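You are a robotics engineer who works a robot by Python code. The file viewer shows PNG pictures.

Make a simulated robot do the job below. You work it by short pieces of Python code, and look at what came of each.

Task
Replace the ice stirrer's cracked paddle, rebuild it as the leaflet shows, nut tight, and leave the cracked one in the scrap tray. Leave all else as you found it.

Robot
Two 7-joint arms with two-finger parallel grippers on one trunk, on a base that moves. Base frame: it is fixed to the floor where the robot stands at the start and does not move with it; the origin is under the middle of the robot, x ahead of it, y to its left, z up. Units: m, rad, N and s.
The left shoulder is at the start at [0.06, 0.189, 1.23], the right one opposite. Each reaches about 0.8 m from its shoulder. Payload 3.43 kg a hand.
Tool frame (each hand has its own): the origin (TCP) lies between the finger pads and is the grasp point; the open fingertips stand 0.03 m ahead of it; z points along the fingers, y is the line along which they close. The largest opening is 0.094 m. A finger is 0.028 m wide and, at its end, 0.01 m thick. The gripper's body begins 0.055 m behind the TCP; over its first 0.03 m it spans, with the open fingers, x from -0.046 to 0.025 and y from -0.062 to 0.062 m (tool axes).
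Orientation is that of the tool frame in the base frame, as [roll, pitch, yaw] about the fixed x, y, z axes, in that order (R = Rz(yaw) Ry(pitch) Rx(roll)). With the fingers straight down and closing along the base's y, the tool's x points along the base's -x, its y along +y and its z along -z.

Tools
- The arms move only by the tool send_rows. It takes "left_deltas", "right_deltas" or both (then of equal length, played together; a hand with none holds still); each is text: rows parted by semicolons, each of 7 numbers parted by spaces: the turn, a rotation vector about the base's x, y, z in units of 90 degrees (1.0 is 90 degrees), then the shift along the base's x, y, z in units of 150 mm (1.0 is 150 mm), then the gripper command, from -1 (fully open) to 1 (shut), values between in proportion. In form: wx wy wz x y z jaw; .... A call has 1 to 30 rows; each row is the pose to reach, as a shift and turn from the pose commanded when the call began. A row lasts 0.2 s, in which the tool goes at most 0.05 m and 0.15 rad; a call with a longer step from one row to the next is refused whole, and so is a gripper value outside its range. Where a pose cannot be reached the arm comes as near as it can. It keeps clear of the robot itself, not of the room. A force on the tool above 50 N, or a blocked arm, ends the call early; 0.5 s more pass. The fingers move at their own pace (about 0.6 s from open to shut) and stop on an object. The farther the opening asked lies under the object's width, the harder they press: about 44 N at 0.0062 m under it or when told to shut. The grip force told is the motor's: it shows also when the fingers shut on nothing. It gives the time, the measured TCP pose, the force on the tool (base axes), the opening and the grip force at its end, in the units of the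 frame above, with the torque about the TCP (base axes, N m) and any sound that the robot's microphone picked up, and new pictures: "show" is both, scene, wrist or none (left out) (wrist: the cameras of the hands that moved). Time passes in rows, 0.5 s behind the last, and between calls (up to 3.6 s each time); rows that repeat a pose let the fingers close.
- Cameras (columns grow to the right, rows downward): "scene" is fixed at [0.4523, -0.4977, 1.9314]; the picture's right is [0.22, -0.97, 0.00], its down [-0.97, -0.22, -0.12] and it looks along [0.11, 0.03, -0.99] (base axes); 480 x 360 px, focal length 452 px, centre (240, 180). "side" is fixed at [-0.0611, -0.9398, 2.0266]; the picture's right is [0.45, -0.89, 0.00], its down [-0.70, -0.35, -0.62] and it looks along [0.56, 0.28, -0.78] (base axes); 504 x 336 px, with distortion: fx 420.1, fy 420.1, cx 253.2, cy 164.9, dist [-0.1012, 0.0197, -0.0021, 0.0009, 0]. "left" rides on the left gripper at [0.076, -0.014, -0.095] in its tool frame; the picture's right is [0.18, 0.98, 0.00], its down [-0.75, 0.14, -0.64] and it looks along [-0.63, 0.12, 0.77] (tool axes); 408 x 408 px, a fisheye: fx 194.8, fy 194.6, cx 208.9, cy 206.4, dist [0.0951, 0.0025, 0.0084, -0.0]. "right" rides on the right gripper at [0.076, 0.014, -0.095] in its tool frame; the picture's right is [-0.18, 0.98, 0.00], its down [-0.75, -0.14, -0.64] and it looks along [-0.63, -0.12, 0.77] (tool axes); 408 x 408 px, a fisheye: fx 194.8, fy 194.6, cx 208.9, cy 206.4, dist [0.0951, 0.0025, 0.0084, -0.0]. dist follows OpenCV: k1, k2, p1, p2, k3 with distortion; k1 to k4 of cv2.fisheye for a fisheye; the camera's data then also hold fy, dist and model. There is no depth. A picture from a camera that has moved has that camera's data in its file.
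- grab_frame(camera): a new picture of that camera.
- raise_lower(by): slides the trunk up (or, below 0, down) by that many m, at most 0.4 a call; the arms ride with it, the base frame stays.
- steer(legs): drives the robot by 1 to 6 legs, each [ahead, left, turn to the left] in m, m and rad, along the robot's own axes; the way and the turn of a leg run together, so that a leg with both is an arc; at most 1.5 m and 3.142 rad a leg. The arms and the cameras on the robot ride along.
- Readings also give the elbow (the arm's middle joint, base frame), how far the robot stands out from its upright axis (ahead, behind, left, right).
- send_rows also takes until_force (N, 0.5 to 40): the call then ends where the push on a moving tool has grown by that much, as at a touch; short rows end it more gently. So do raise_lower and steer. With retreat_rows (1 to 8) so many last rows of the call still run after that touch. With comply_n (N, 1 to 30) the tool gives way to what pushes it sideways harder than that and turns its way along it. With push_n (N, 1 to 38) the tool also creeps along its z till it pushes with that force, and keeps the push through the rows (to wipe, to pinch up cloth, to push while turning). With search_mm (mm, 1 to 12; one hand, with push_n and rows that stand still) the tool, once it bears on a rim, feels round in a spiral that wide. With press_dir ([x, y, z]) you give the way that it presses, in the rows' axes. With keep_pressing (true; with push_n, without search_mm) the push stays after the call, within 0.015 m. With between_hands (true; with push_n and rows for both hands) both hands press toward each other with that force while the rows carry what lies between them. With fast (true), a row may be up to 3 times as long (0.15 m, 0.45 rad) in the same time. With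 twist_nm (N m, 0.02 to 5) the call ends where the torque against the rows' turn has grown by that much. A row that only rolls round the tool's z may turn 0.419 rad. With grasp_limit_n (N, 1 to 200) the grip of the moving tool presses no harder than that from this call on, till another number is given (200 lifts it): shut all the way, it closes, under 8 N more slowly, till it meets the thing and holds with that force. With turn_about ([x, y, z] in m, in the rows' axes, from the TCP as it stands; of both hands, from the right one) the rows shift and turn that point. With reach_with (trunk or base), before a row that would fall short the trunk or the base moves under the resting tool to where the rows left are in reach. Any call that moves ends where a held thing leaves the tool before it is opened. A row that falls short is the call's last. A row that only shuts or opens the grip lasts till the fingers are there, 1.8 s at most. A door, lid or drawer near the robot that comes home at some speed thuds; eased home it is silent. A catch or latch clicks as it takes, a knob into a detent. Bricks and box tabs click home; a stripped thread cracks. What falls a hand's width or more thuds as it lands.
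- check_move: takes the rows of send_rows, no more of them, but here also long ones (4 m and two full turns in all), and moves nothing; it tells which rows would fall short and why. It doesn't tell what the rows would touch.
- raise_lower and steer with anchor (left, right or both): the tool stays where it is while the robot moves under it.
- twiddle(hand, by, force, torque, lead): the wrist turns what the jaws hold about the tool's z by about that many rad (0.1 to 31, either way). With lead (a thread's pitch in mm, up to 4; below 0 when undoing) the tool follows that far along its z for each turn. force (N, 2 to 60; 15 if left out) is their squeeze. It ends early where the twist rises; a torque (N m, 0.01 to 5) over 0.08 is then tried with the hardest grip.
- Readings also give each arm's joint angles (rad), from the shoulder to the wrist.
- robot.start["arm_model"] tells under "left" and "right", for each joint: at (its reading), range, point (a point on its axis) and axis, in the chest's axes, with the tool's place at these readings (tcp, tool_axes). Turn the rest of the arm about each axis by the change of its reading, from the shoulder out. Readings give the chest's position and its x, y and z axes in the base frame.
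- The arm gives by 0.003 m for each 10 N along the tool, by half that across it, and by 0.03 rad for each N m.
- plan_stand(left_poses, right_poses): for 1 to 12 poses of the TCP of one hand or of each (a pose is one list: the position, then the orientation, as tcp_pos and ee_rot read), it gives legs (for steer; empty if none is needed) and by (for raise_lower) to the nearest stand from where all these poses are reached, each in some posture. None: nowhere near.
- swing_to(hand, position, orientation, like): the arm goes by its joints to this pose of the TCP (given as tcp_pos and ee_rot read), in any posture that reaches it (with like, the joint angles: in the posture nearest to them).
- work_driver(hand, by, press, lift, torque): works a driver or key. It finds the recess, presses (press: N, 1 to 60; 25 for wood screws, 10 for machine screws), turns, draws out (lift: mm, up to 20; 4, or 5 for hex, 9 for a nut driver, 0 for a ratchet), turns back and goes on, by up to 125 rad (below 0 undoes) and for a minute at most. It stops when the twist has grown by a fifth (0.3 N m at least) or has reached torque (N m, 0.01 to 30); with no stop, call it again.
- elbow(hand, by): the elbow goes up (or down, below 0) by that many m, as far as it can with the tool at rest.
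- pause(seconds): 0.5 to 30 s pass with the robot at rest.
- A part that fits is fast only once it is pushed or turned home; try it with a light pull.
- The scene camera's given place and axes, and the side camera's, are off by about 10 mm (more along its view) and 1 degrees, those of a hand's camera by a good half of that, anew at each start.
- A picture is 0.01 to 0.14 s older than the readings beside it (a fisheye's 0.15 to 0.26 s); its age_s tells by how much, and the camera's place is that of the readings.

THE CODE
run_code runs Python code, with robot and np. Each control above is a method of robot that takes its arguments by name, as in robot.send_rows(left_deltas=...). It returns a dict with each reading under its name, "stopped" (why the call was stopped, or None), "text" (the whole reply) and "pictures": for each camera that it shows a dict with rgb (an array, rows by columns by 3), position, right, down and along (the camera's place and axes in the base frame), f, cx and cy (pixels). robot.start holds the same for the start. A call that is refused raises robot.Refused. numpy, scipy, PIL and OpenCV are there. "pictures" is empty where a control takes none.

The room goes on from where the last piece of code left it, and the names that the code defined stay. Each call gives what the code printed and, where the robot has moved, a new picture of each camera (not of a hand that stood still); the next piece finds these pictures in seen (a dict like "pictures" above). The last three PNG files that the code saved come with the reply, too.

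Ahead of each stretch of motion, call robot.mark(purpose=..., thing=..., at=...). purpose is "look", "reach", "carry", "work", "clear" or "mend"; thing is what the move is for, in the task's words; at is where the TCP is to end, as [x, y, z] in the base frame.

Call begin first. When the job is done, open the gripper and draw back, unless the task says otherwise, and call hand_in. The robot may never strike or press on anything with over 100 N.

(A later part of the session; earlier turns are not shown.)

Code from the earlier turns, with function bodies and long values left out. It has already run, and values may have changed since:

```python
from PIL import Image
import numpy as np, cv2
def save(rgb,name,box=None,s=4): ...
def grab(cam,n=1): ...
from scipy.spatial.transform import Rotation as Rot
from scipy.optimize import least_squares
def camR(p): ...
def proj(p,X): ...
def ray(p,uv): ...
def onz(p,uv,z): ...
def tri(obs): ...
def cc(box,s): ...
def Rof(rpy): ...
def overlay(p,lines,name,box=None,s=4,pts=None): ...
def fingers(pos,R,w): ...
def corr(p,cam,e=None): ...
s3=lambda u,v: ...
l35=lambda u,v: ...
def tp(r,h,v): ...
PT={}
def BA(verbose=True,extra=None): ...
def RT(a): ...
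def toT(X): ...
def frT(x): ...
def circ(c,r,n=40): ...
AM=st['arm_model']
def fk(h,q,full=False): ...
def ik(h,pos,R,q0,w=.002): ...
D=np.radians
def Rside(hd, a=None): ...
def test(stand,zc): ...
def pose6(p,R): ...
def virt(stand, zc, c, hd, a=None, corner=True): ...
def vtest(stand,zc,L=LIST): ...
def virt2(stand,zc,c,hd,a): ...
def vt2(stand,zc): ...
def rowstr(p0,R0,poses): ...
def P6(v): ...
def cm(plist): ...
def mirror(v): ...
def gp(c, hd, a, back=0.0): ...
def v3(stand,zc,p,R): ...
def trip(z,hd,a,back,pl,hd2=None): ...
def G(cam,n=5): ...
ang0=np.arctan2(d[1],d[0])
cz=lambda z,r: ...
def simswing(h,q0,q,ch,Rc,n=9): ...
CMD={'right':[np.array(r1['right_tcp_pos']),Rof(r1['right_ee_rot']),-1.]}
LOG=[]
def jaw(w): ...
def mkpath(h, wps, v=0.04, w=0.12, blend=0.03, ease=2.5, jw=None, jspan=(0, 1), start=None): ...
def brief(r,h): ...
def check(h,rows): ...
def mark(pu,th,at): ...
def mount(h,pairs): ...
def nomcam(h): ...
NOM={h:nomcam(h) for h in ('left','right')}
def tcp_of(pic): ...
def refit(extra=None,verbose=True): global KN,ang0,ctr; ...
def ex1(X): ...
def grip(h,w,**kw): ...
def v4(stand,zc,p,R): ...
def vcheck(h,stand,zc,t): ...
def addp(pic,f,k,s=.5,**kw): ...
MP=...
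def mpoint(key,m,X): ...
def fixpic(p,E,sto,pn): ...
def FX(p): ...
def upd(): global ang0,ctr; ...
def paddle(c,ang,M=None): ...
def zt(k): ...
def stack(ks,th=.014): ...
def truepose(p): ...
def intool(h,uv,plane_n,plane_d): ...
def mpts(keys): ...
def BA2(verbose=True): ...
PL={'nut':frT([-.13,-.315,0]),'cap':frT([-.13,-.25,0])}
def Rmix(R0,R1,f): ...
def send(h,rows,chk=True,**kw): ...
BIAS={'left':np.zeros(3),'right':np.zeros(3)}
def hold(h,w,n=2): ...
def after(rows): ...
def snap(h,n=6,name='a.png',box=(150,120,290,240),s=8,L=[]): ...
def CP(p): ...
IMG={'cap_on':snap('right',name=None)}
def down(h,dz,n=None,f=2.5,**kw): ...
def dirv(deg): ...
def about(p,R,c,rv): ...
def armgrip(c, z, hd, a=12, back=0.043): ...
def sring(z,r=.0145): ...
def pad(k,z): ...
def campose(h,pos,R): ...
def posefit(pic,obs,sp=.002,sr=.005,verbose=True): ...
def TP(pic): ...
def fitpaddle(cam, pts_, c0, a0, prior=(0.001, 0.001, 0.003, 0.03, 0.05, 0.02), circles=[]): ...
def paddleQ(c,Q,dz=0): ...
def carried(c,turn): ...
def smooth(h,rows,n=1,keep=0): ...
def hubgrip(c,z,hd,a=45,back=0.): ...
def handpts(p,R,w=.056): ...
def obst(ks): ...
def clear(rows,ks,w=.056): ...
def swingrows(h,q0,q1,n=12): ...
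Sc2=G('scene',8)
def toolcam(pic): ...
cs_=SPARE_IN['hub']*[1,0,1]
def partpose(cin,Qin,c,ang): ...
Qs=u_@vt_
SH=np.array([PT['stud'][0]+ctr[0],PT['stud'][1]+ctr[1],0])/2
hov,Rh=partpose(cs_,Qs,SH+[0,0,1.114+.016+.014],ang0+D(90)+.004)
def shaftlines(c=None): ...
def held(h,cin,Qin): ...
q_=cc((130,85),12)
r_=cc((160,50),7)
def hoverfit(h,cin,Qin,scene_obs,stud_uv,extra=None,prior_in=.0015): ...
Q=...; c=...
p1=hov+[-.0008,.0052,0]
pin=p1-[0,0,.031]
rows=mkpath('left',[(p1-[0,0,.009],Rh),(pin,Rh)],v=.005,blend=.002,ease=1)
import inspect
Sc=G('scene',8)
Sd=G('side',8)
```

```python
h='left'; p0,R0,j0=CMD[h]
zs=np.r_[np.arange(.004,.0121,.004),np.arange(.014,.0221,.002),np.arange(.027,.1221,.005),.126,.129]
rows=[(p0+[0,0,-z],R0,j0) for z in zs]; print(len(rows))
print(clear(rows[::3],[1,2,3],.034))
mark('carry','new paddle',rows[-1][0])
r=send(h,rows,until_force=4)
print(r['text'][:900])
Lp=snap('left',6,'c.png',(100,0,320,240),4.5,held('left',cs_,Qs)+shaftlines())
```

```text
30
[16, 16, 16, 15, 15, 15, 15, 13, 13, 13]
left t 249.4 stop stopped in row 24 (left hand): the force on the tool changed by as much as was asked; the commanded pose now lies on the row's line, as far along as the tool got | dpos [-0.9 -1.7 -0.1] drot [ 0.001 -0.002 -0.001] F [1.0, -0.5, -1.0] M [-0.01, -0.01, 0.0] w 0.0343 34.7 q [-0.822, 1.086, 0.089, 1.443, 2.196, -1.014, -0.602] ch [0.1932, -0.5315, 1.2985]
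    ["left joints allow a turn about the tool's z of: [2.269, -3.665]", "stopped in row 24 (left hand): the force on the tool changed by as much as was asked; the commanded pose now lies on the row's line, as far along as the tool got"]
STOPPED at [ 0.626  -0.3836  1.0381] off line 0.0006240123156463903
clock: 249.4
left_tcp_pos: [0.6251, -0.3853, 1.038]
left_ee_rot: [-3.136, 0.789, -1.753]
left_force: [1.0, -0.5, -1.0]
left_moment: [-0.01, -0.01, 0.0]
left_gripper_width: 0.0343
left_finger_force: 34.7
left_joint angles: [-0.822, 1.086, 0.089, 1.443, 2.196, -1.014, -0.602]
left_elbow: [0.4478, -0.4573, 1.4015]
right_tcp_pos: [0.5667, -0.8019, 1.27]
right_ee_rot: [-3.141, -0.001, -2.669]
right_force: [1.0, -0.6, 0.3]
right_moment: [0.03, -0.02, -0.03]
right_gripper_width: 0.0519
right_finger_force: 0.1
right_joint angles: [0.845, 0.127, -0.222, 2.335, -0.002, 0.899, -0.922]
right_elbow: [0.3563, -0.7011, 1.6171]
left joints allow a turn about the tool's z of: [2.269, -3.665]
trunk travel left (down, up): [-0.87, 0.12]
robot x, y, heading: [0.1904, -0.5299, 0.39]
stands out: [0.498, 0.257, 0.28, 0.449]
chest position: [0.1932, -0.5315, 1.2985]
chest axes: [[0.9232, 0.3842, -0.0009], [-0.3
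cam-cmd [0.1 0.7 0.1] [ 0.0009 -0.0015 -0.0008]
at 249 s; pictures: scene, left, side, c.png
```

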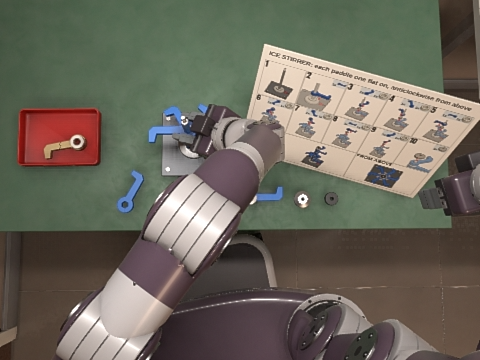

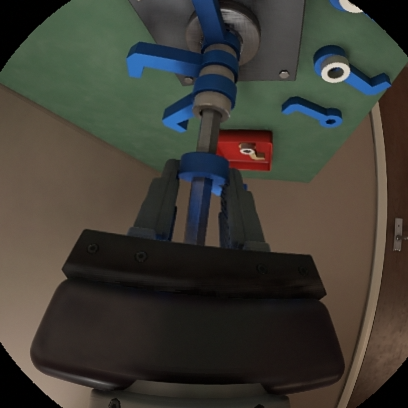

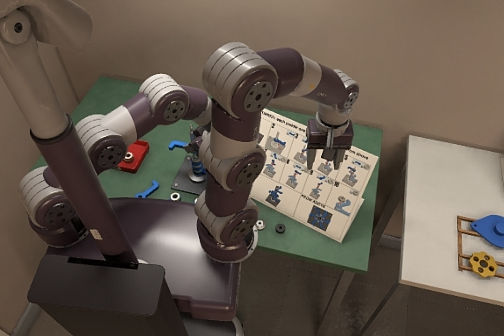

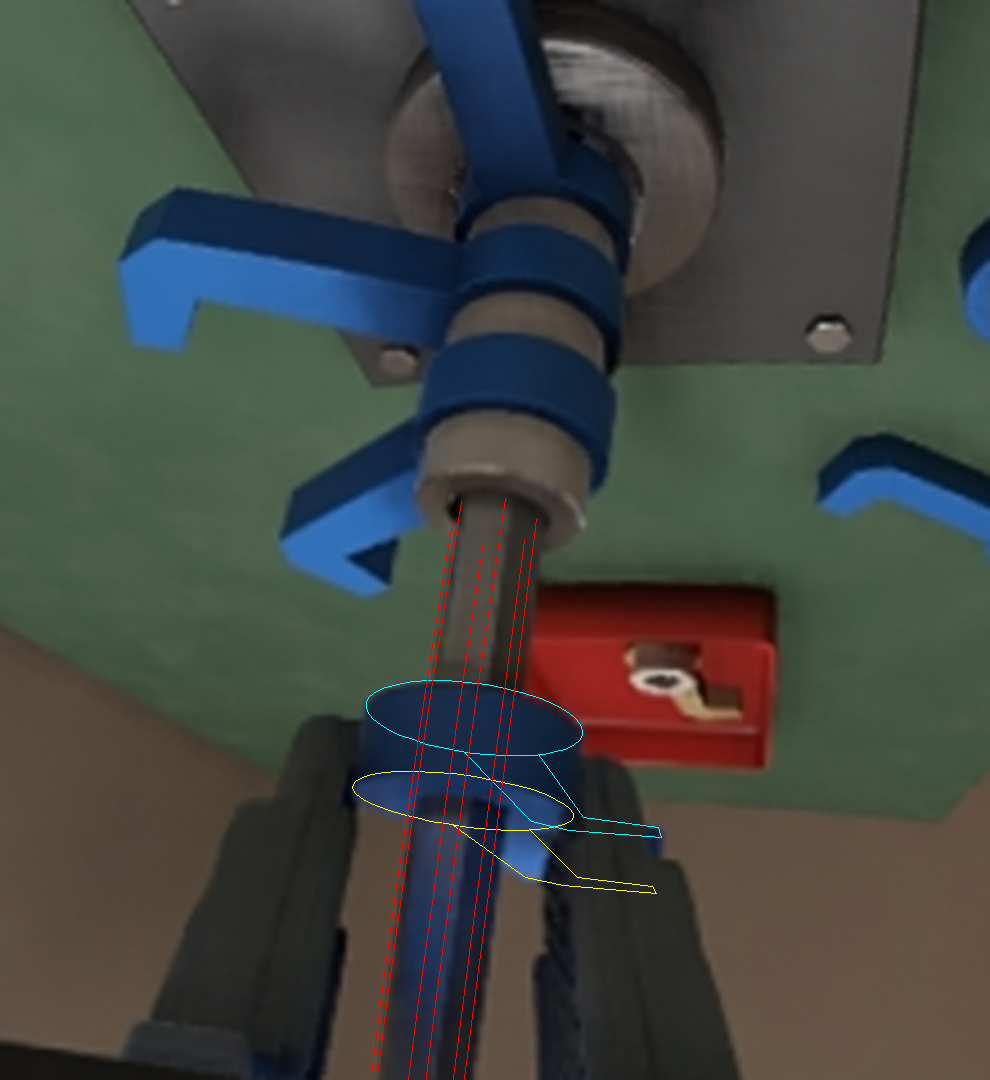

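```python
S2=G('scene',8)
d=np.abs(S2['rgb'].astype(float)-Sc['rgb']).mean(2)
Image.fromarray(np.clip(d*5,0,255).astype(np.uint8)).resize((960,720)).save('a.png')
save(S2['rgb'],'b.png',(130,70,310,200),6)
for x in LOG[-4:]: print(x[0],x[1],x[3]['left_force'],x[3]['left_moment'],x[3]['left_tcp_pos'])
print({k:toT(v) for k,v in PT.items()})
print(BIAS)
```

```text
right [ 0.5763 -0.126   0.8958] [-0.7, 0.2, -0.2] [0.0, -0.01, 0.0] [0.3768, -0.0334, 1.0898]
right [ 0.4862 -0.2853  1.22  ] [-0.1, -0.2, 0.1] [0.01, 0.01, 0.0] [0.3767, -0.0335, 1.0899]
left [ 0.6268 -0.3888  1.1633] [-0.1, 0.6, -0.2] [0.0, -0.01, -0.01] [0.6268, -0.3911, 1.163]
left [ 0.626  -0.3836  1.1323] [0.5, 0.4, -0.6] [-0.01, 0.01, 0.03] [0.6264, -0.3851, 1.1325]
{'boltFL': array([0.0646, 0.0602, 0.8669]), 'boltFR': array([ 0.0646, -0.0607,  0.8669]), 'boltNL': array([-0.0562,  0.06  ,  0.867 ]), 'boltNR': array([-0.0565, -0.061 ,  0.8669]), 'cornFR': array([ 0.0802, -0.0758,  0.8601]), 'cornNL': array([-0.0696,  0.0742,  0.8601]), 'cornNR': array([-0.0693, -0.0756,  0.86  ]), 'leaf11nut': array([-0.0016, -0.1581,  0.9078]), 'leafBL': array([-0.011 , -0.1047,  0.8634]), 'leafBR': array([-0.1301, -0.5095,  0.8635]), 'leafTL': array([ 0.1339, -0.1466,  1.1244]), 'spare': array([0.2506, 0.5253, 0.8735]), 'tabNL': array([-0.1987,  0.598 ,  0.8595]), 'tabNR': array([-0.2008, -0.5985,  0.8593]), 'top': array([ 0.0039, -0.0003,  1.1123]), 'p4in': array([-0.0047,  0.0635,  0.9764]), 'p4tip': array([-0.0202,  0.0794,  0.9724]), 'p5in': array([-0.0551,  0.0247,  1.0004]), 'p5tip': array([-0.0754,  0.0178,  0.9998]), 'p6in': array([-0.0473, -0.0399,  1.0247]), 'p6tip': array([-0.0519, -0.0607,  1.0256]), 'leafBack': array([ 0.1711, -0.1572,  0.8638]), 'tabFL': array([0.397 , 0.5977, 0.8593]), 'spHk': array([0.3201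, 0.5084, 0.8735]), 'spIn': array([0.3073, 0.497 , 0.8736]), 'stud': array([0.0005, 0.0002, 1.1141])}
{'left': array([0., 0., 0.]), 'right': array([0., 0., 0.])}
at 249 s; pictures: a.png, b.png
```

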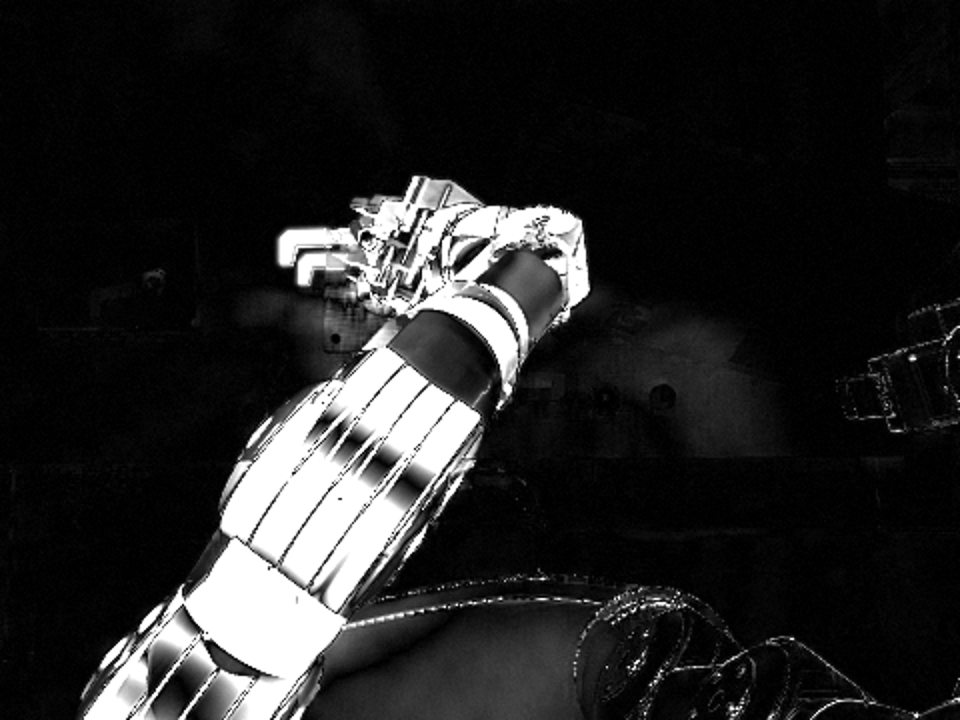

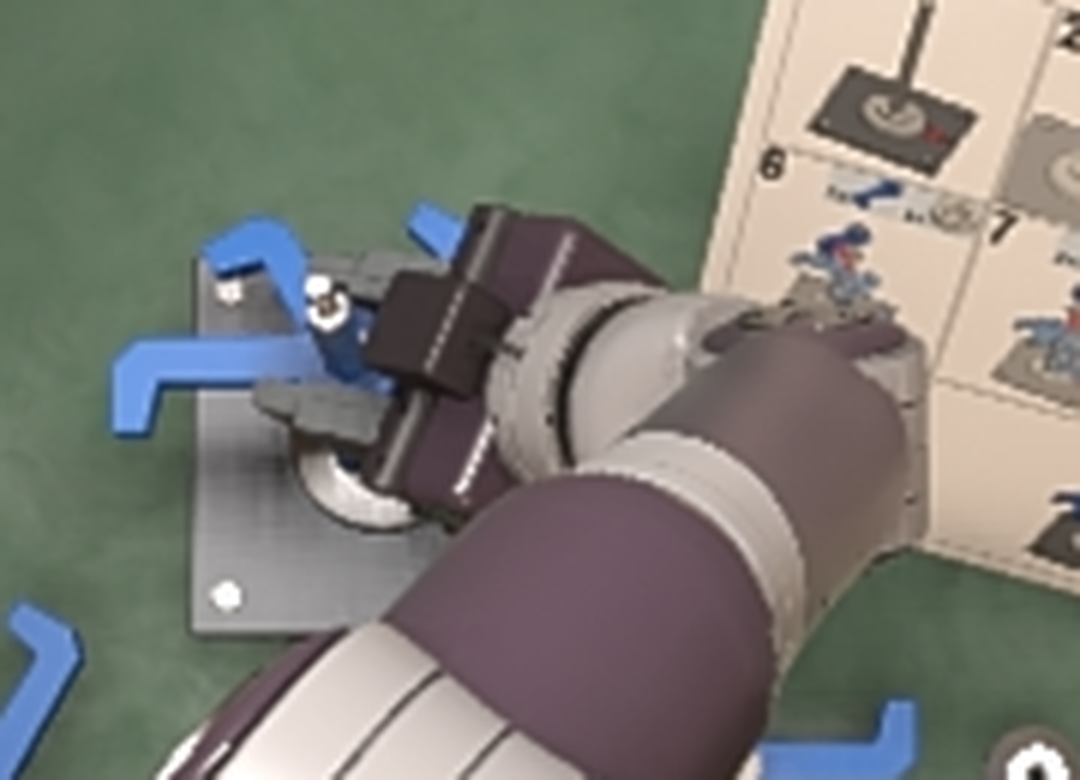

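```python
h='left'; p0,R0,j0=CMD[h]
zs=np.r_[.003,np.arange(.007,.0321,.005),.035,.037,.039,.040,.041,.042]
rows=[(p0+[0,0,-z],R0,j0) for z in zs]
mark('carry','new paddle',p0+[0,0,-.039])
r=send(h,rows,until_force=6)
Lp=snap('left',6,'c.png',(100,0,320,240),4.5,held('left',cs_,Qs)+shaftlines())
print(CMD['left'][0]+CMD['left'][1]@cs_)
```

```text
left t 252.6 stop stopped in row 13 (left hand): the force on the tool changed by as much as was asked; the commanded pose now lies on the row's line, as far along as the tool got | dpos [ 0.1 -0.5  0.1] drot [ 0.001 -0.001  0.001] F [-0.3, -0.6, -0.3] M [-0.01, 0.02, 0.05] w 0.0343 35.3 q [-0.822, 1.189, 0.103, 1.368, 2.175, -0.991, -0.562] ch [0.1934, -0.5315, 1.2985]
    ["left joints allow a turn about the tool's z of: [2.443, -3.665]", "stopped in row 13 (left hand): the force on the tool changed by as much as was asked; the commanded pose now lies on the row's line, as far along as the tool got"]
STOPPED at [ 0.626  -0.3836  0.9983] off line 0.00021507246589154866
cam-cmd [-0.2  0.9 -0.1] [-0.0002  0.0001 -0.0017]
[ 0.6282 -0.3721  0.979 ]
at 253 s; pictures: scene, left, side, c.png
```

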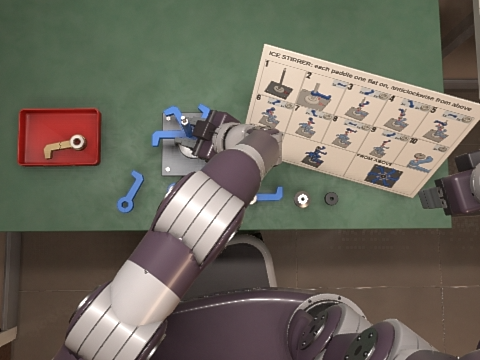

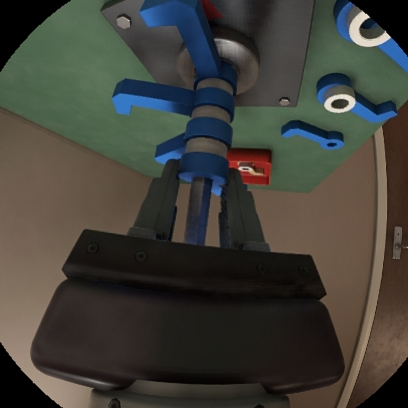

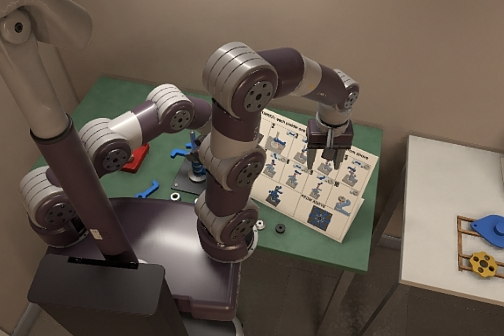

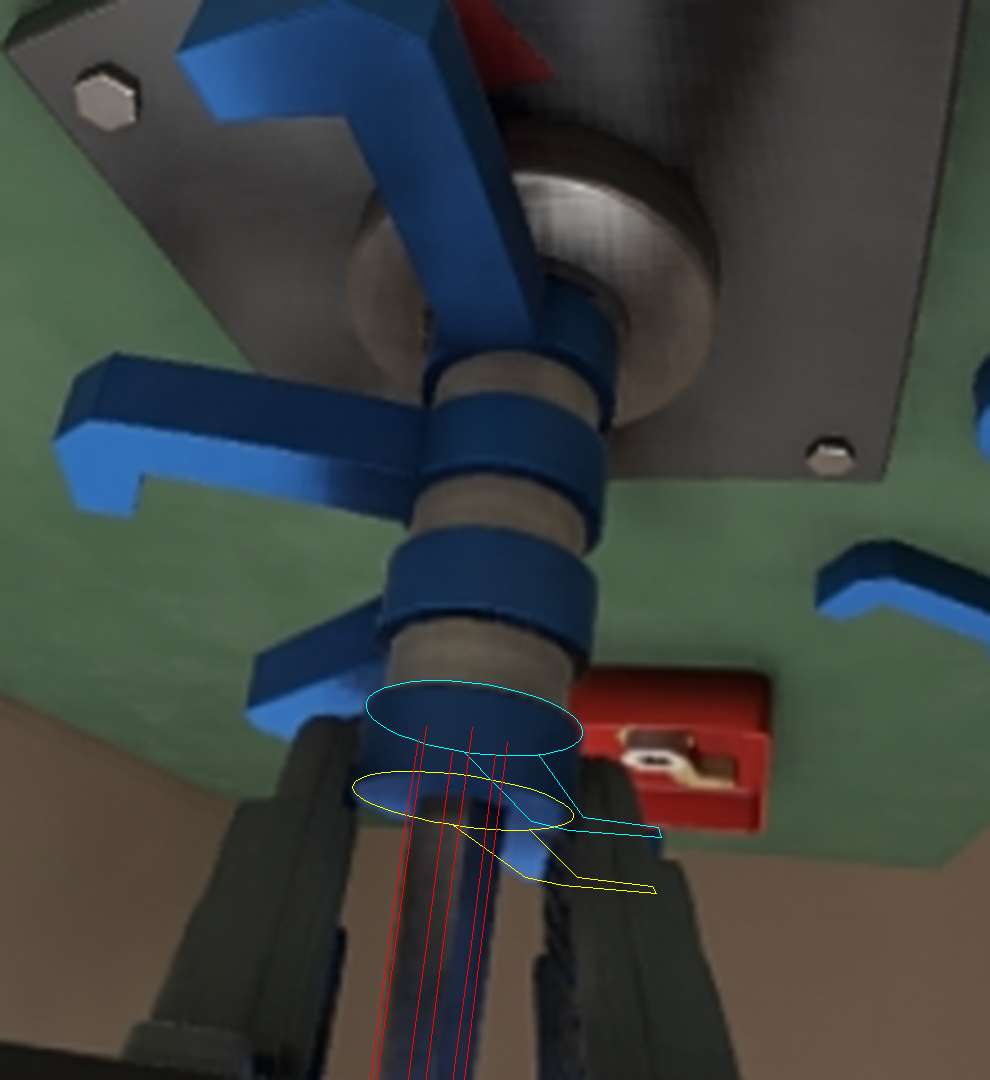

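```python
IMG['new_on']=Lp
cam=FX(Sc2); box=(110,160,300,225); 
L=[]
for k,a in (('p5',150),('p6',150),('p7',-90),('p8',-30)):
    L+=paddle(PL[k]+[0,0,.874],ang0+D(a))
overlay(cam,L,'a.png',box,8)
save(Sc2['rgb'],'b.png',box,8)
save(Lp['rgb'],'c.png',(270,0,408,170),6)
```

```text
at 253 s; pictures: a.png, b.png, c.png
```

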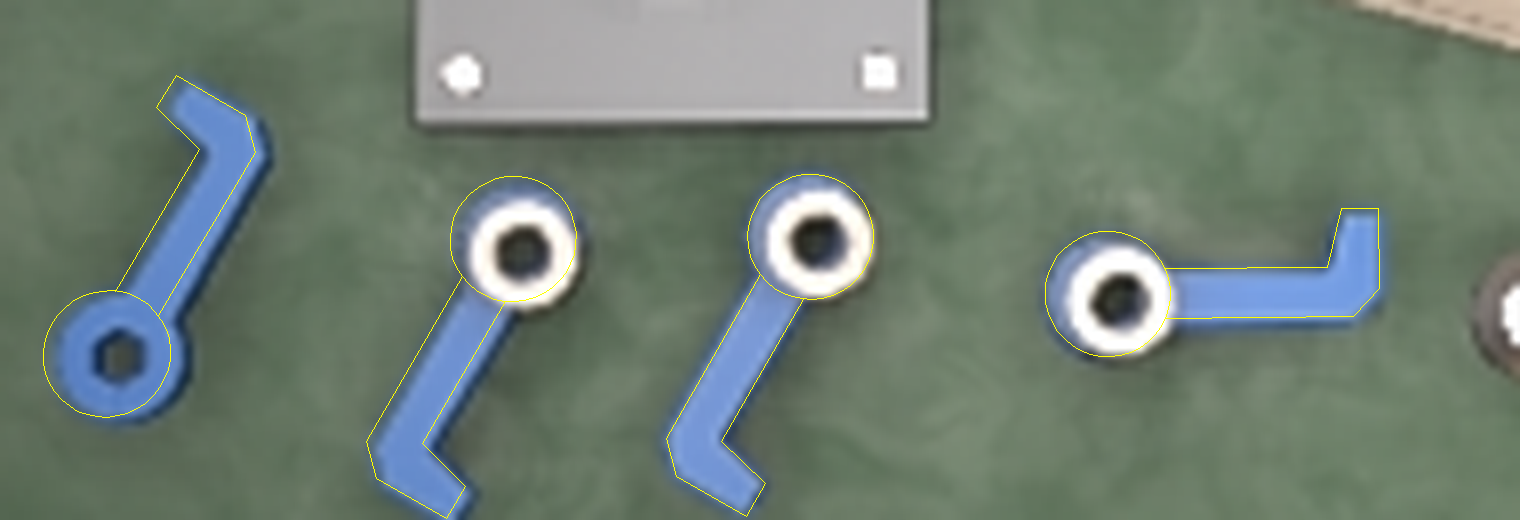

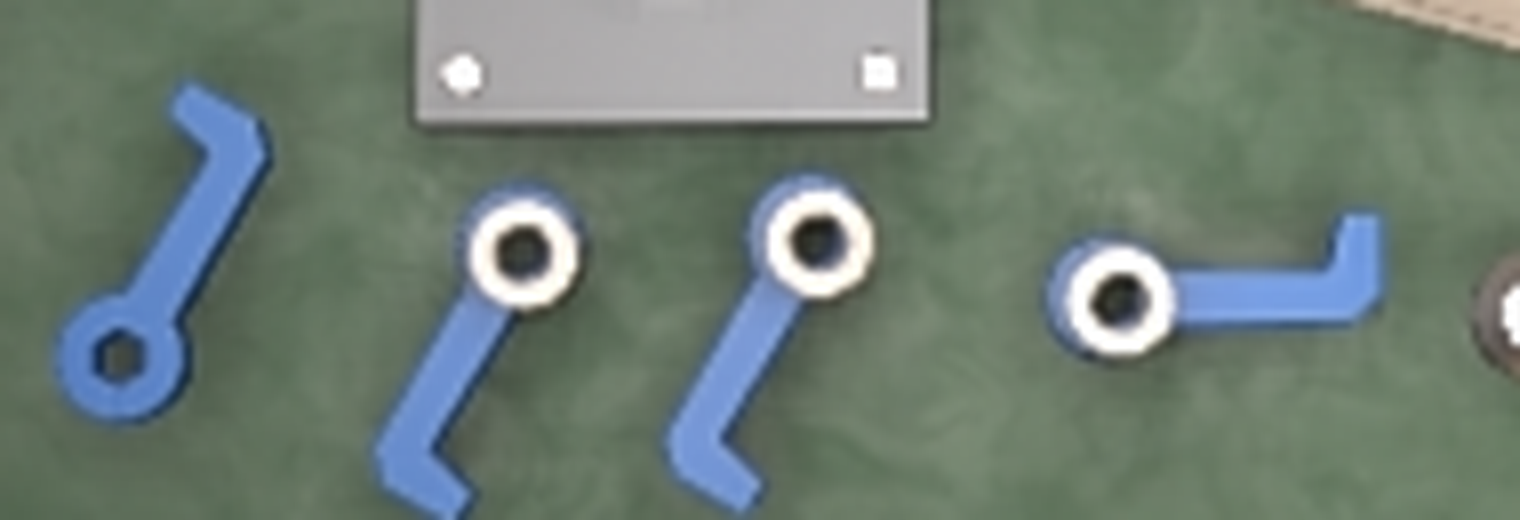

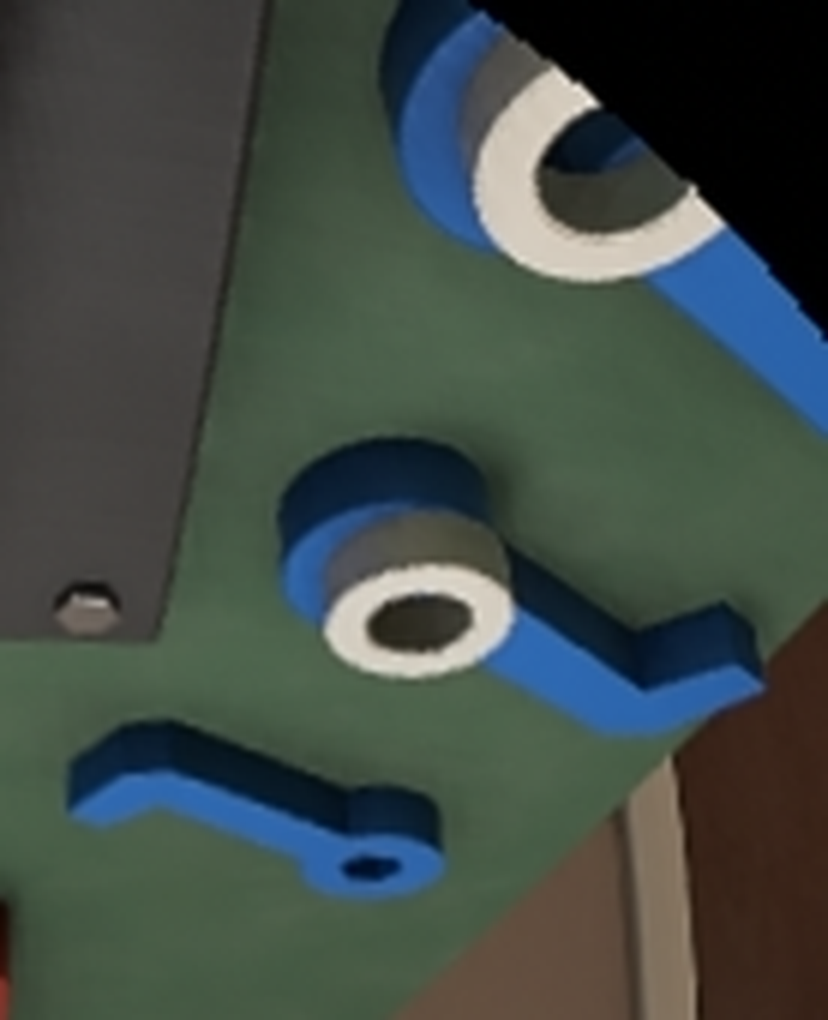

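```python
from scipy.ndimage import map_coordinates, gaussian_filter
def outline(step=.002,hub=True):
    m=MP; w=m['Ay']; x0=np.sqrt(.018**2-w*w)
    o=np.array([[x0,-w]]+[[m[n+'x'],m[n+'y']] for n in 'EDCBA']+[[x0,w]]); P=[];N=[]
    for a,b in zip(o[:-1],o[1:]):
        l=np.linalg.norm(b-a); t=(b-a)/l
        for s in np.arange(.002,l-.0015,step): P.append(a+t*s); N.append([t[1],-t[0]])
    if hub:
        for t in np.arange(.55,2*np.pi-.55,step/.018): P.append(.018*np.array([np.cos(t),np.sin(t)])); N.append([np.cos(t),np.sin(t)])
    z=np.zeros((len(P),1)); return np.hstack([P,z]),np.hstack([N,z])
def edgefind(cam,I,X,Nn,rng=2.5):
    u=proj(cam,X); n=proj(cam,X+Nn*.0005)-u; sc=np.linalg.norm(n,axis=1)/.0005
    tg=proj(cam,X+np.cross([0,0,1],Nn)*.0005)-u; tg/=np.linalg.norm(tg,axis=1)[:,None]; nn=np.stack([tg[:,1],-tg[:,0]],1); nn*=np.sign((nn*n).sum(1))[:,None]
    s=np.arange(-rng,rng+.01,.1); Q=u[:,None]+nn[:,None]*s[None,:,None]
    V=map_coordinates(I,[Q[...,1]-.5,Q[...,0]-.5],order=3,mode='nearest'); g=-np.gradient(V,axis=1); k=g.argmax(1)
    return u+nn*s[k][:,None],nn,g.max(1)*10
def fitflat(cam,c,a,P,N,I=None,its=4,rng=2.5,yaw=True,mask=None,thr=12):
    I=gaussian_filter(cam['rgb'][...,2].astype(float),.5) if I is None else I; c=np.array(c,float)
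    for it in range(its):
        X=P@RT(a).T+c; e,nn,g=edgefind(cam,I,X,N@RT(a).T,rng if it<2 else min(rng,1.5)); ok=g>thr
        if mask is not None: ok&=mask(X)
        f=lambda x:np.r_[(((proj(cam,P@RT(a+x[2]).T+c+[x[0],x[1],0])-e)*nn).sum(1)+x[3])[ok],x[2]*(0 if yaw else 1e4),x[3]*1.]
        s=least_squares(f,np.zeros(4),x_scale=[.001,.001,.01,1],loss='soft_l1',f_scale=.3); c=c+[s.x[0],s.x[1],0]; a+=s.x[2]
    return c,a,float(np.sqrt(np.mean(s.fun[:-2]**2))),int(ok.sum()),s.x[3]
def ring(r,n=36):
    t=np.arange(n)*2*np.pi/n; N=np.stack([np.cos(t),np.sin(t),0*t],1); return N*r,N
cam=FX(Sc2); POS={}
Ir=gaussian_filter(Sc2['rgb'][...,0].astype(float),.5)
for k,uv in (('s5',(523,252)),('s6',(820,241)),('s7',(1120,300))):
    c=onz(cam,cc(box,8)(*uv),.886); o=fitflat(cam,c,0,*ring(.0145),I=Ir,yaw=False); POS[k]=o[0]; print(k,toT(o[0]),o[2:])
for k,a in (('p5',150),('p6',150),('p7',-90),('p8',-30)):
    s=POS.get('s'+k[1]); mk=(lambda X:np.linalg.norm((X-s)[:,:2],axis=1)>.0195) if s is not None else None
    o=fitflat(cam,PL[k]+[0,0,.874],ang0+D(a),*outline(),mask=mk); POS[k]=(o[0],o[1]); print(k,toT(o[0]),'ang %.2f'%np.degrees(o[1]-ang0),o[2:])
c=onz(cam,(78,142),.889); o=fitflat(cam,c,0,*ring(.0145),I=gaussian_filter(Sc2['rgb'][...,2].astype(float),.5),yaw=False); POS['s4']=o[0]; print('s4',toT(o[0]),o[2:])
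L=[]
for k,v in POS.items(): L+=paddle(*v) if k[0]=='p' else [(circ(v,.0145),'red')]
overlay(cam,L,'a.png',box,8); overlay(cam,L,'b.png',(10,100,110,175),9)
# cross-check in the left hand picture
c2=CP(Lp); overlay(c2,L+[(circ(PT[k]+[0,0,0],.005),'red') for k in ('boltNL','boltFL','boltFR')],'c.png',(100,0,408,180),4.5)
```

```text
s5 [-0.1135  0.0405  0.886 ] (0.10708669703413431, 36, np.float64(0.22033055077100688))
s6 [-0.1109 -0.0431  0.886 ] (0.10106348769661574, 36, np.float64(0.20450323420500988))
s7 [-0.128  -0.1283  0.886 ] (0.12528392973162217, 36, np.float64(0.2554777055235207))
p5 [-0.1105  0.0415  0.874 ] ang 148.41 (0.5032087119631798, 95, np.float64(-0.16117646254469506))
p6 [-0.1079 -0.0401  0.874 ] ang 149.38 (0.2600706557817705, 95, np.float64(-0.11232654369419473))
p7 [-0.1265 -0.1255  0.874 ] ang -89.68 (0.25549862053746697, 91, np.float64(-0.15279361895901122))
p8 [-0.1412  0.1561  0.874 ] ang -29.34 (0.20173710096355235, 120, np.float64(-0.12455999086697067))
s4 [0.0023 0.2637 0.889 ] (0.2084077529979619, 36, np.float64(0.335258231011917))
at 253 s; pictures: a.png, b.png, c.png
```

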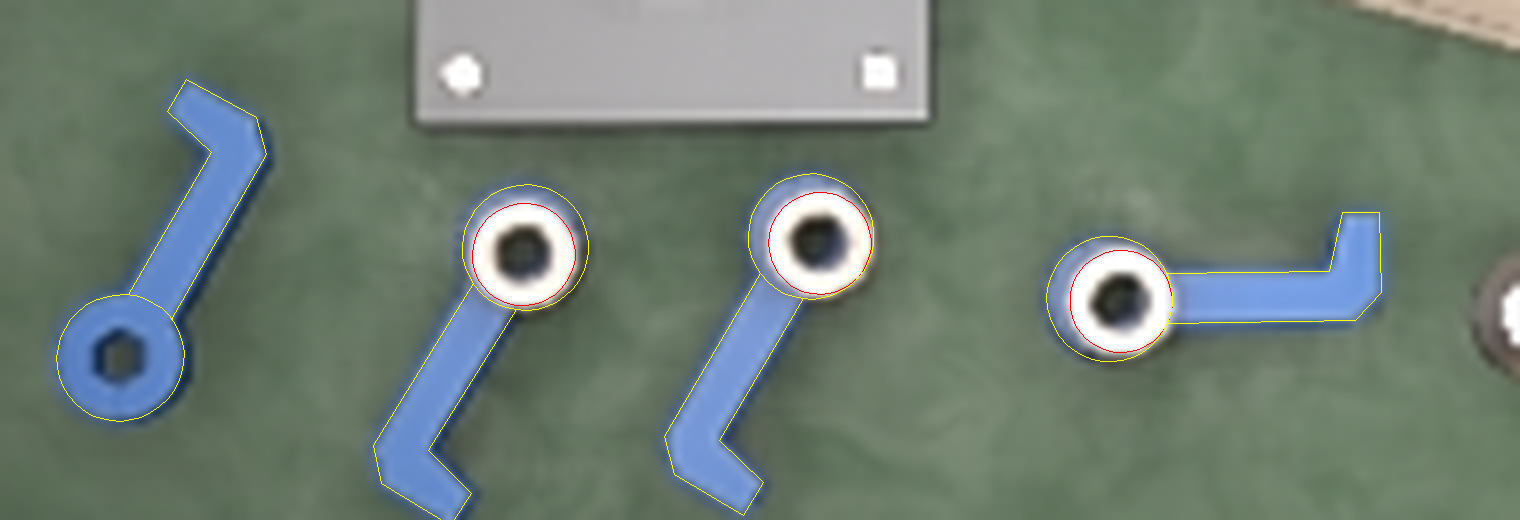

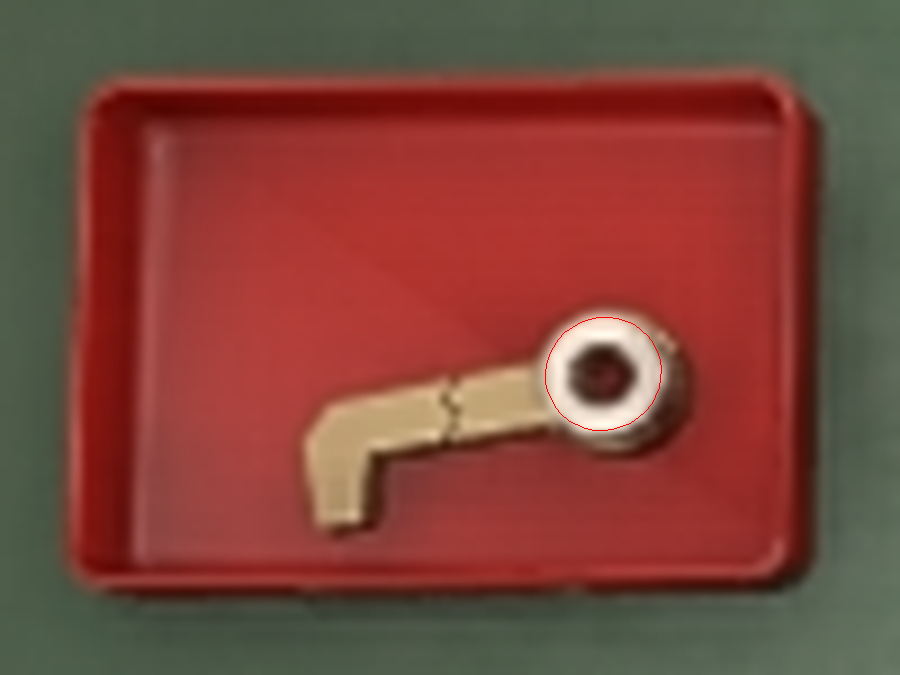

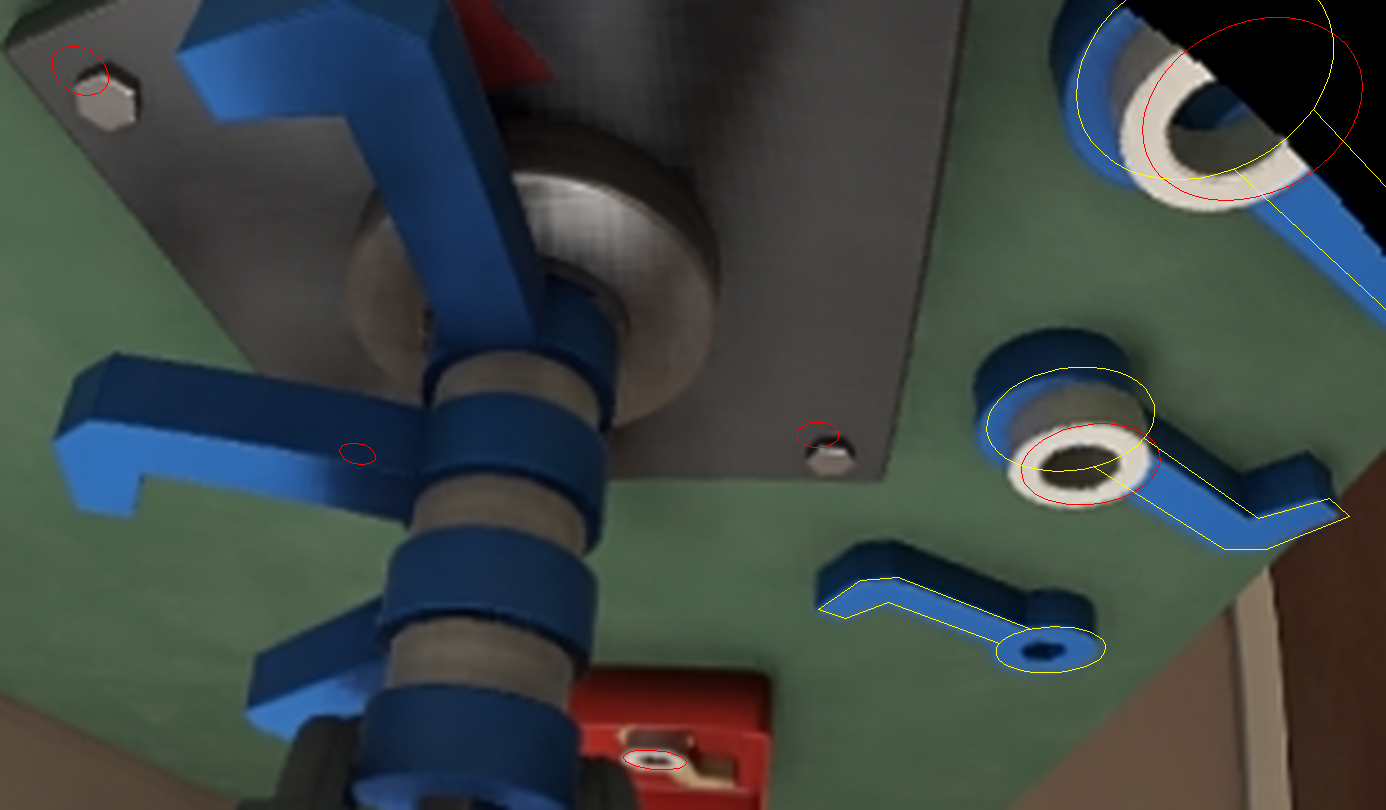

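```python
cam=FX(Sc2)
for k in ('boltFL','boltFR','boltNL','boltNR'):
    o=fitflat(cam,PT[k]*[1,1,0]+[0,0,.870],0,*ring(.005,18),I=Ir,yaw=False); POS[k]=o[0]; print(k,toT(o[0]),o[2:])
overlay(cam,[(circ(POS[k],.005),'red') for k in ('boltFL','boltFR','boltNL','boltNR')]+shaftlines()+[circ(SH+[0,0,.966],.0145)],'a.png',(150,90,240,185),10)
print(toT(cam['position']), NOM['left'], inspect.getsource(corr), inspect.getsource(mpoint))
```

```text
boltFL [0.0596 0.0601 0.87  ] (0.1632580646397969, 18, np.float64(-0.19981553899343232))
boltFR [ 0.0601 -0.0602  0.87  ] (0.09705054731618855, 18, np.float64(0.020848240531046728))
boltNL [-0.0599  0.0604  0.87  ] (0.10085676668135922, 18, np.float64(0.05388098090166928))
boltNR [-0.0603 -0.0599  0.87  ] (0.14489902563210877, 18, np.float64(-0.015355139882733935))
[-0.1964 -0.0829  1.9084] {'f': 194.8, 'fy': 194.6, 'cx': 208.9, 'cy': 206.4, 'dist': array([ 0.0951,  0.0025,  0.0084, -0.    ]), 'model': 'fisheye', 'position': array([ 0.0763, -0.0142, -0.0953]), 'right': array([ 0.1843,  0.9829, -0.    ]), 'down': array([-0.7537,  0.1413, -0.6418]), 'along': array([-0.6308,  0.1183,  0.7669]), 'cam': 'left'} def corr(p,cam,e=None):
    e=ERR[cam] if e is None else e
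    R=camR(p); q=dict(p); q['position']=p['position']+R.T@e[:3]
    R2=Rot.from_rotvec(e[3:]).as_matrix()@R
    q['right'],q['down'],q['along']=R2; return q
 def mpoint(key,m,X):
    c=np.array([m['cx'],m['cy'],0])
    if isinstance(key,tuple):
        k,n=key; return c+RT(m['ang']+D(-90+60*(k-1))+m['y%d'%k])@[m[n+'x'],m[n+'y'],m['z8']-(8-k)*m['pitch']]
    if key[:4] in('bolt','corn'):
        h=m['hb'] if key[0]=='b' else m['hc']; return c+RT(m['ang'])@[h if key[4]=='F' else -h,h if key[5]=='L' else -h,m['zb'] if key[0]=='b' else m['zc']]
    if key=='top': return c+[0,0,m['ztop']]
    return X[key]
at 253 s; pictures: a.png
```

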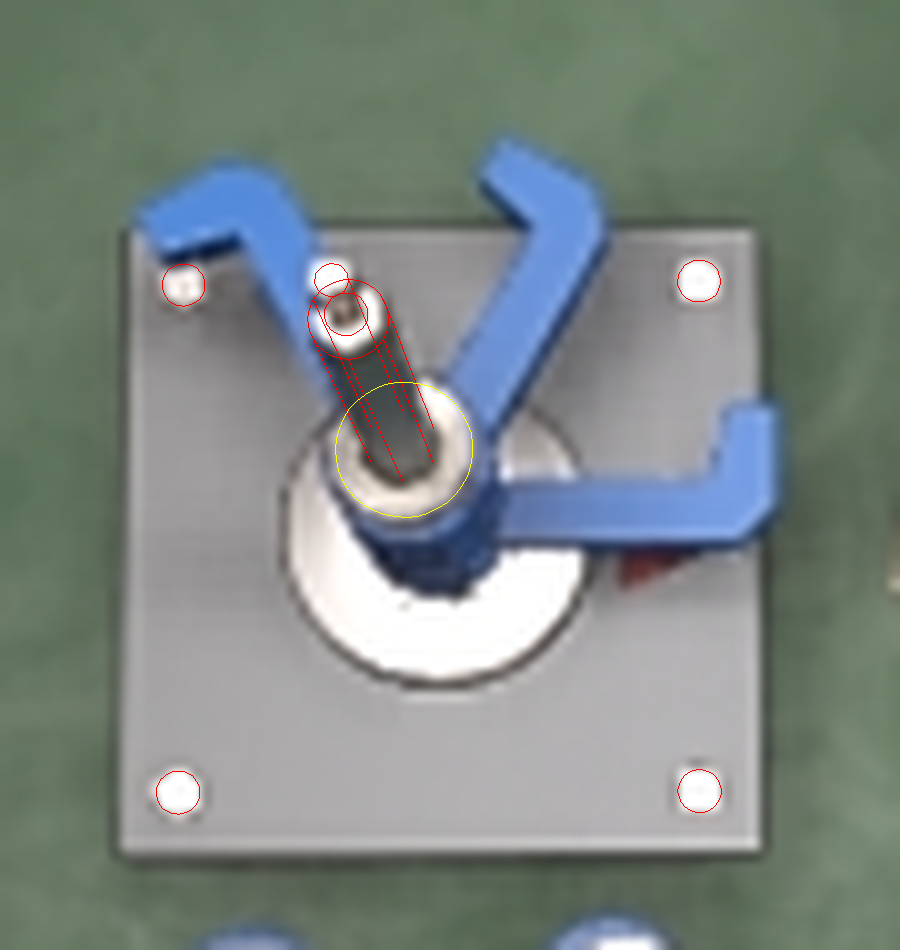

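```python
f_=cc((100,0,408,180),4.5)
obs=[('boltFR',f_(106,104)),('boltNL',f_(830,459)),(POS['s5'],f_(1080,465)),(POS['p8'][0],f_(1043,651)),(POS['s4'],f_(654,760))]
obs=[(k,np.array(u)) for k,u in obs]
posefit(Lp,obs,sp=.005,sr=.008)
overlay(TP(Lp),L+shaftlines()+[(circ(POS[k],.005),'red') for k in ('boltNL','boltFL','boltFR')],'c.png',(100,0,408,180),4.5)
ch=np.array(r['chest position']); Rc=np.array(r['chest axes']).T
ql=np.array(r['left_joint angles']); print(AM['left']['range'])
def simq(h,rows,q0):
    out=[]; q=np.array(q0)
    for p,R,j in rows:
        q,e=ik(h,Rc.T@(p-ch),Rc.T@R,q); out.append(np.r_[q,e*1000])
    return np.array(out)
np.set_printoptions(linewidth=170)
for hd in (67,50,30,0,-20,-50,-65):
    g,Rg=hubgrip(POS['s5'],.8765,hd)
    rows=mkpath('left',[(g,Rg)],v=.02,w=.08); Q=simq('left',rows,ql)
    t=robot.check_move(left_deltas=rowstr(CMD['left'][0],CMD['left'][1],rows[1::2]+[rows[-1]]))['text']
    print(hd,np.round(Q[-1],2),'min|q6| %.2f'%np.abs(Q[:,5]).min(),t[:200])
```

```text
pose-cmd mm [ 1.5 -4.7  0.2] +- [1.  0.6 0.6] rot [ 0.0012  0.0106 -0.0001] rms px 0.62
[[-2.25147, 2.25147], [-0.31416, 2.70526], [-0.45379, 1.65806], [0.03491, 2.56563], [-2.86234, 2.86234], [-2.00713, 0.95993], [-3.00197, 3.00197]]
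67 [-0.93  1.22  0.34  1.54  1.96 -0.8  -0.06  0.  ] min|q6| 0.80 every row is in reach
50 [-0.96  1.13  0.48  1.62  1.56 -0.78  0.13  0.  ] min|q6| 0.78 every row is in reach
30 [-0.94  1.05  0.65  1.7   1.07 -0.88  0.32  0.  ] min|q6| 0.79 every row is in reach
0 [-0.72  1.01  0.8   1.78  0.4  -1.2   0.25  0.  ] min|q6| 0.78 every row is in reach
-20 [-0.43  1.01  0.83  1.79 -0.07 -1.28 -0.05  0.  ] min|q6| 0.77 every row is in reach
-50 [-0.09  1.02  0.73  1.74 -0.75 -1.02 -0.35  0.  ] min|q6| 0.76 every row is in reach
-65 [-0.01  1.06  0.63  1.7  -1.09 -0.88 -0.31  0.  ] min|q6| 0.76 every row is in reach
at 253 s; pictures: scene, side, c.png
```

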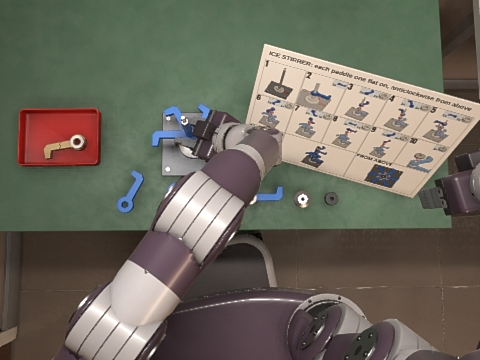

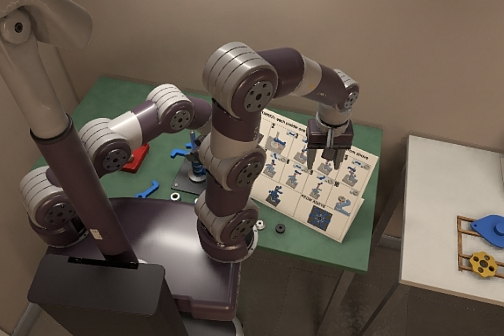

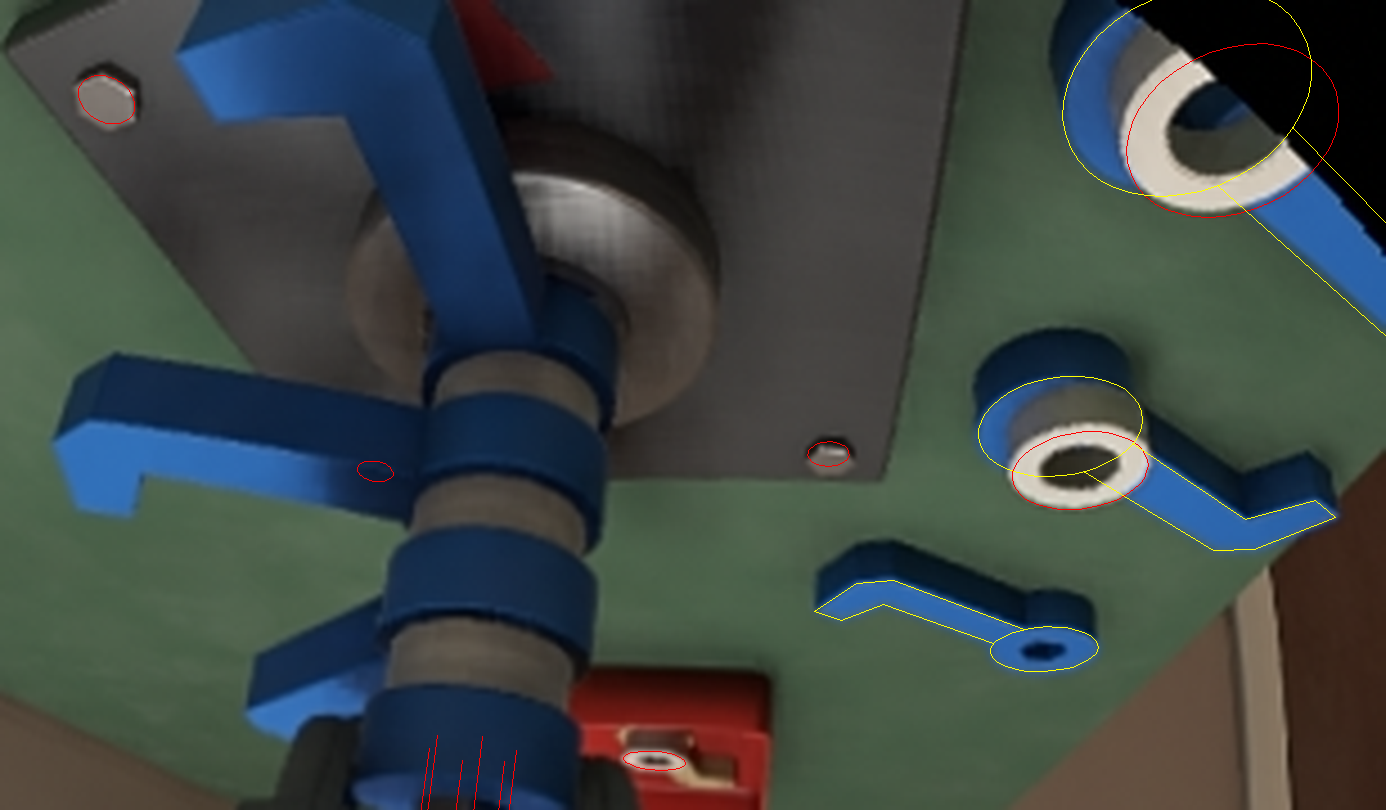

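```python
h='left'; OL=np.array([-.0012,.005,0])
p0,R0,j0=CMD[h]
g,Rg=hubgrip(POS['s5'],.8765,-50); g=g+OL
hv=g+[0,0,.022]
op=[(p0,R0,jaw(.054))]*2
back=p0-.055*dirv(67)+[0,0,.008]
mid,Rm=hubgrip(frT([-.105,-.005,0]),.955,10)
rows=mkpath(h,[(back,R0,.025),(mid,Rm,.035),(hv+[0,0,.02],Rg,.035),(hv,Rg,.015)],w=.125,blend=[.02,.04,.012],start=[p0,R0,jaw(.054)],jw=jaw(.05),jspan=(.4,.9))
print(len(rows), clear(rows,[1,2,3,4],.054))
Q=simq(h,rows,ql); print(np.round(np.abs(np.diff(Q,axis=0)).max(0),2), check(h,rows))
```

```text
23 [17, 25, 30, 34, 35, 37, 41, 47, 56, 65, 72, 71, 69, 66, 64, 62, 60, 60, 60, 62, 67, 71, 72]
[0.12 0.07 0.08 0.11 0.21 0.09 0.13 0.01] True
at 253 s; pictures: scene, side
```

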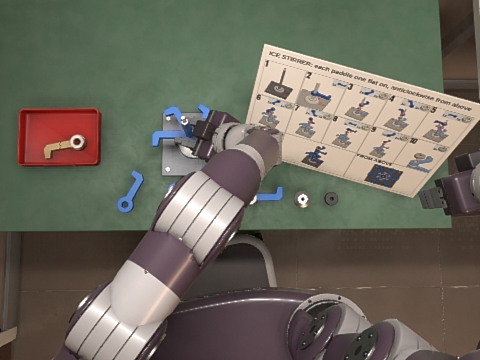

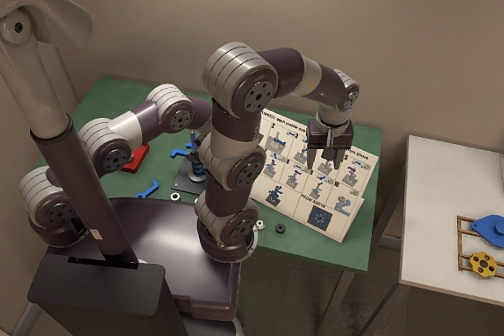

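```python
mark('clear','new paddle',p0)
r=send(h,op,chk=False)
mark('reach','spacer',g)
r=send(h,smooth(h,rows,1,keep=1))
Sc=G('scene',8)
def parts():
    L=[]
    for k,v in POS.items(): L+=paddle(*v) if k[0]=='p' else [(circ(v,.015 if k[0]=='s' else .005),'red')]
    return L
Lp=snap('left',6,'c.png',(40,0,408,240),3.5,parts()+shaftlines())
overlay(FX(Sc),parts()+fingers(CMD[h][0]-OL,CMD[h][1],.05),'a.png',(110,100,260,230),7)
```

```text
left t 253.3 stop None | dpos [-0.9 -1.1  1. ] drot [0.002 0.001 0.001] F [-0.4, 0.7, -0.7] M [0.01, -0.01, -0.01] w 0.054 0.1 q [-0.824, 1.189, 0.103, 1.367, 2.176, -0.993, -0.564] ch [0.1934, -0.5315, 1.2985]
    ['left_mean force: [-0.23, -0.03, 0.1]', 'right_mean force: [-0.14, -0.35, 0.03]', "left joints allow a turn about the tool's z of: [2.443, -3.665]"]
left t 258.3 stop None | dpos [0.  0.3 0.1] drot [ 0.002 -0.002  0.003] F [-0.5, -1.0, -0.6] M [0.02, 0.01, -0.02] w 0.0503 0.1 q [-0.065, 0.92, 0.768, 1.799, -0.773, -1.011, -0.342] ch [0.1921, -0.5306, 1.2979]
    ["left joints allow a turn about the tool's z of: [2.793, -3.316]"]
cam-cmd [-0.6 -1.2 -0.3] [ 0.0005 -0.0023  0.0018]
at 258 s; pictures: scene, left, side, c.png, a.png
```

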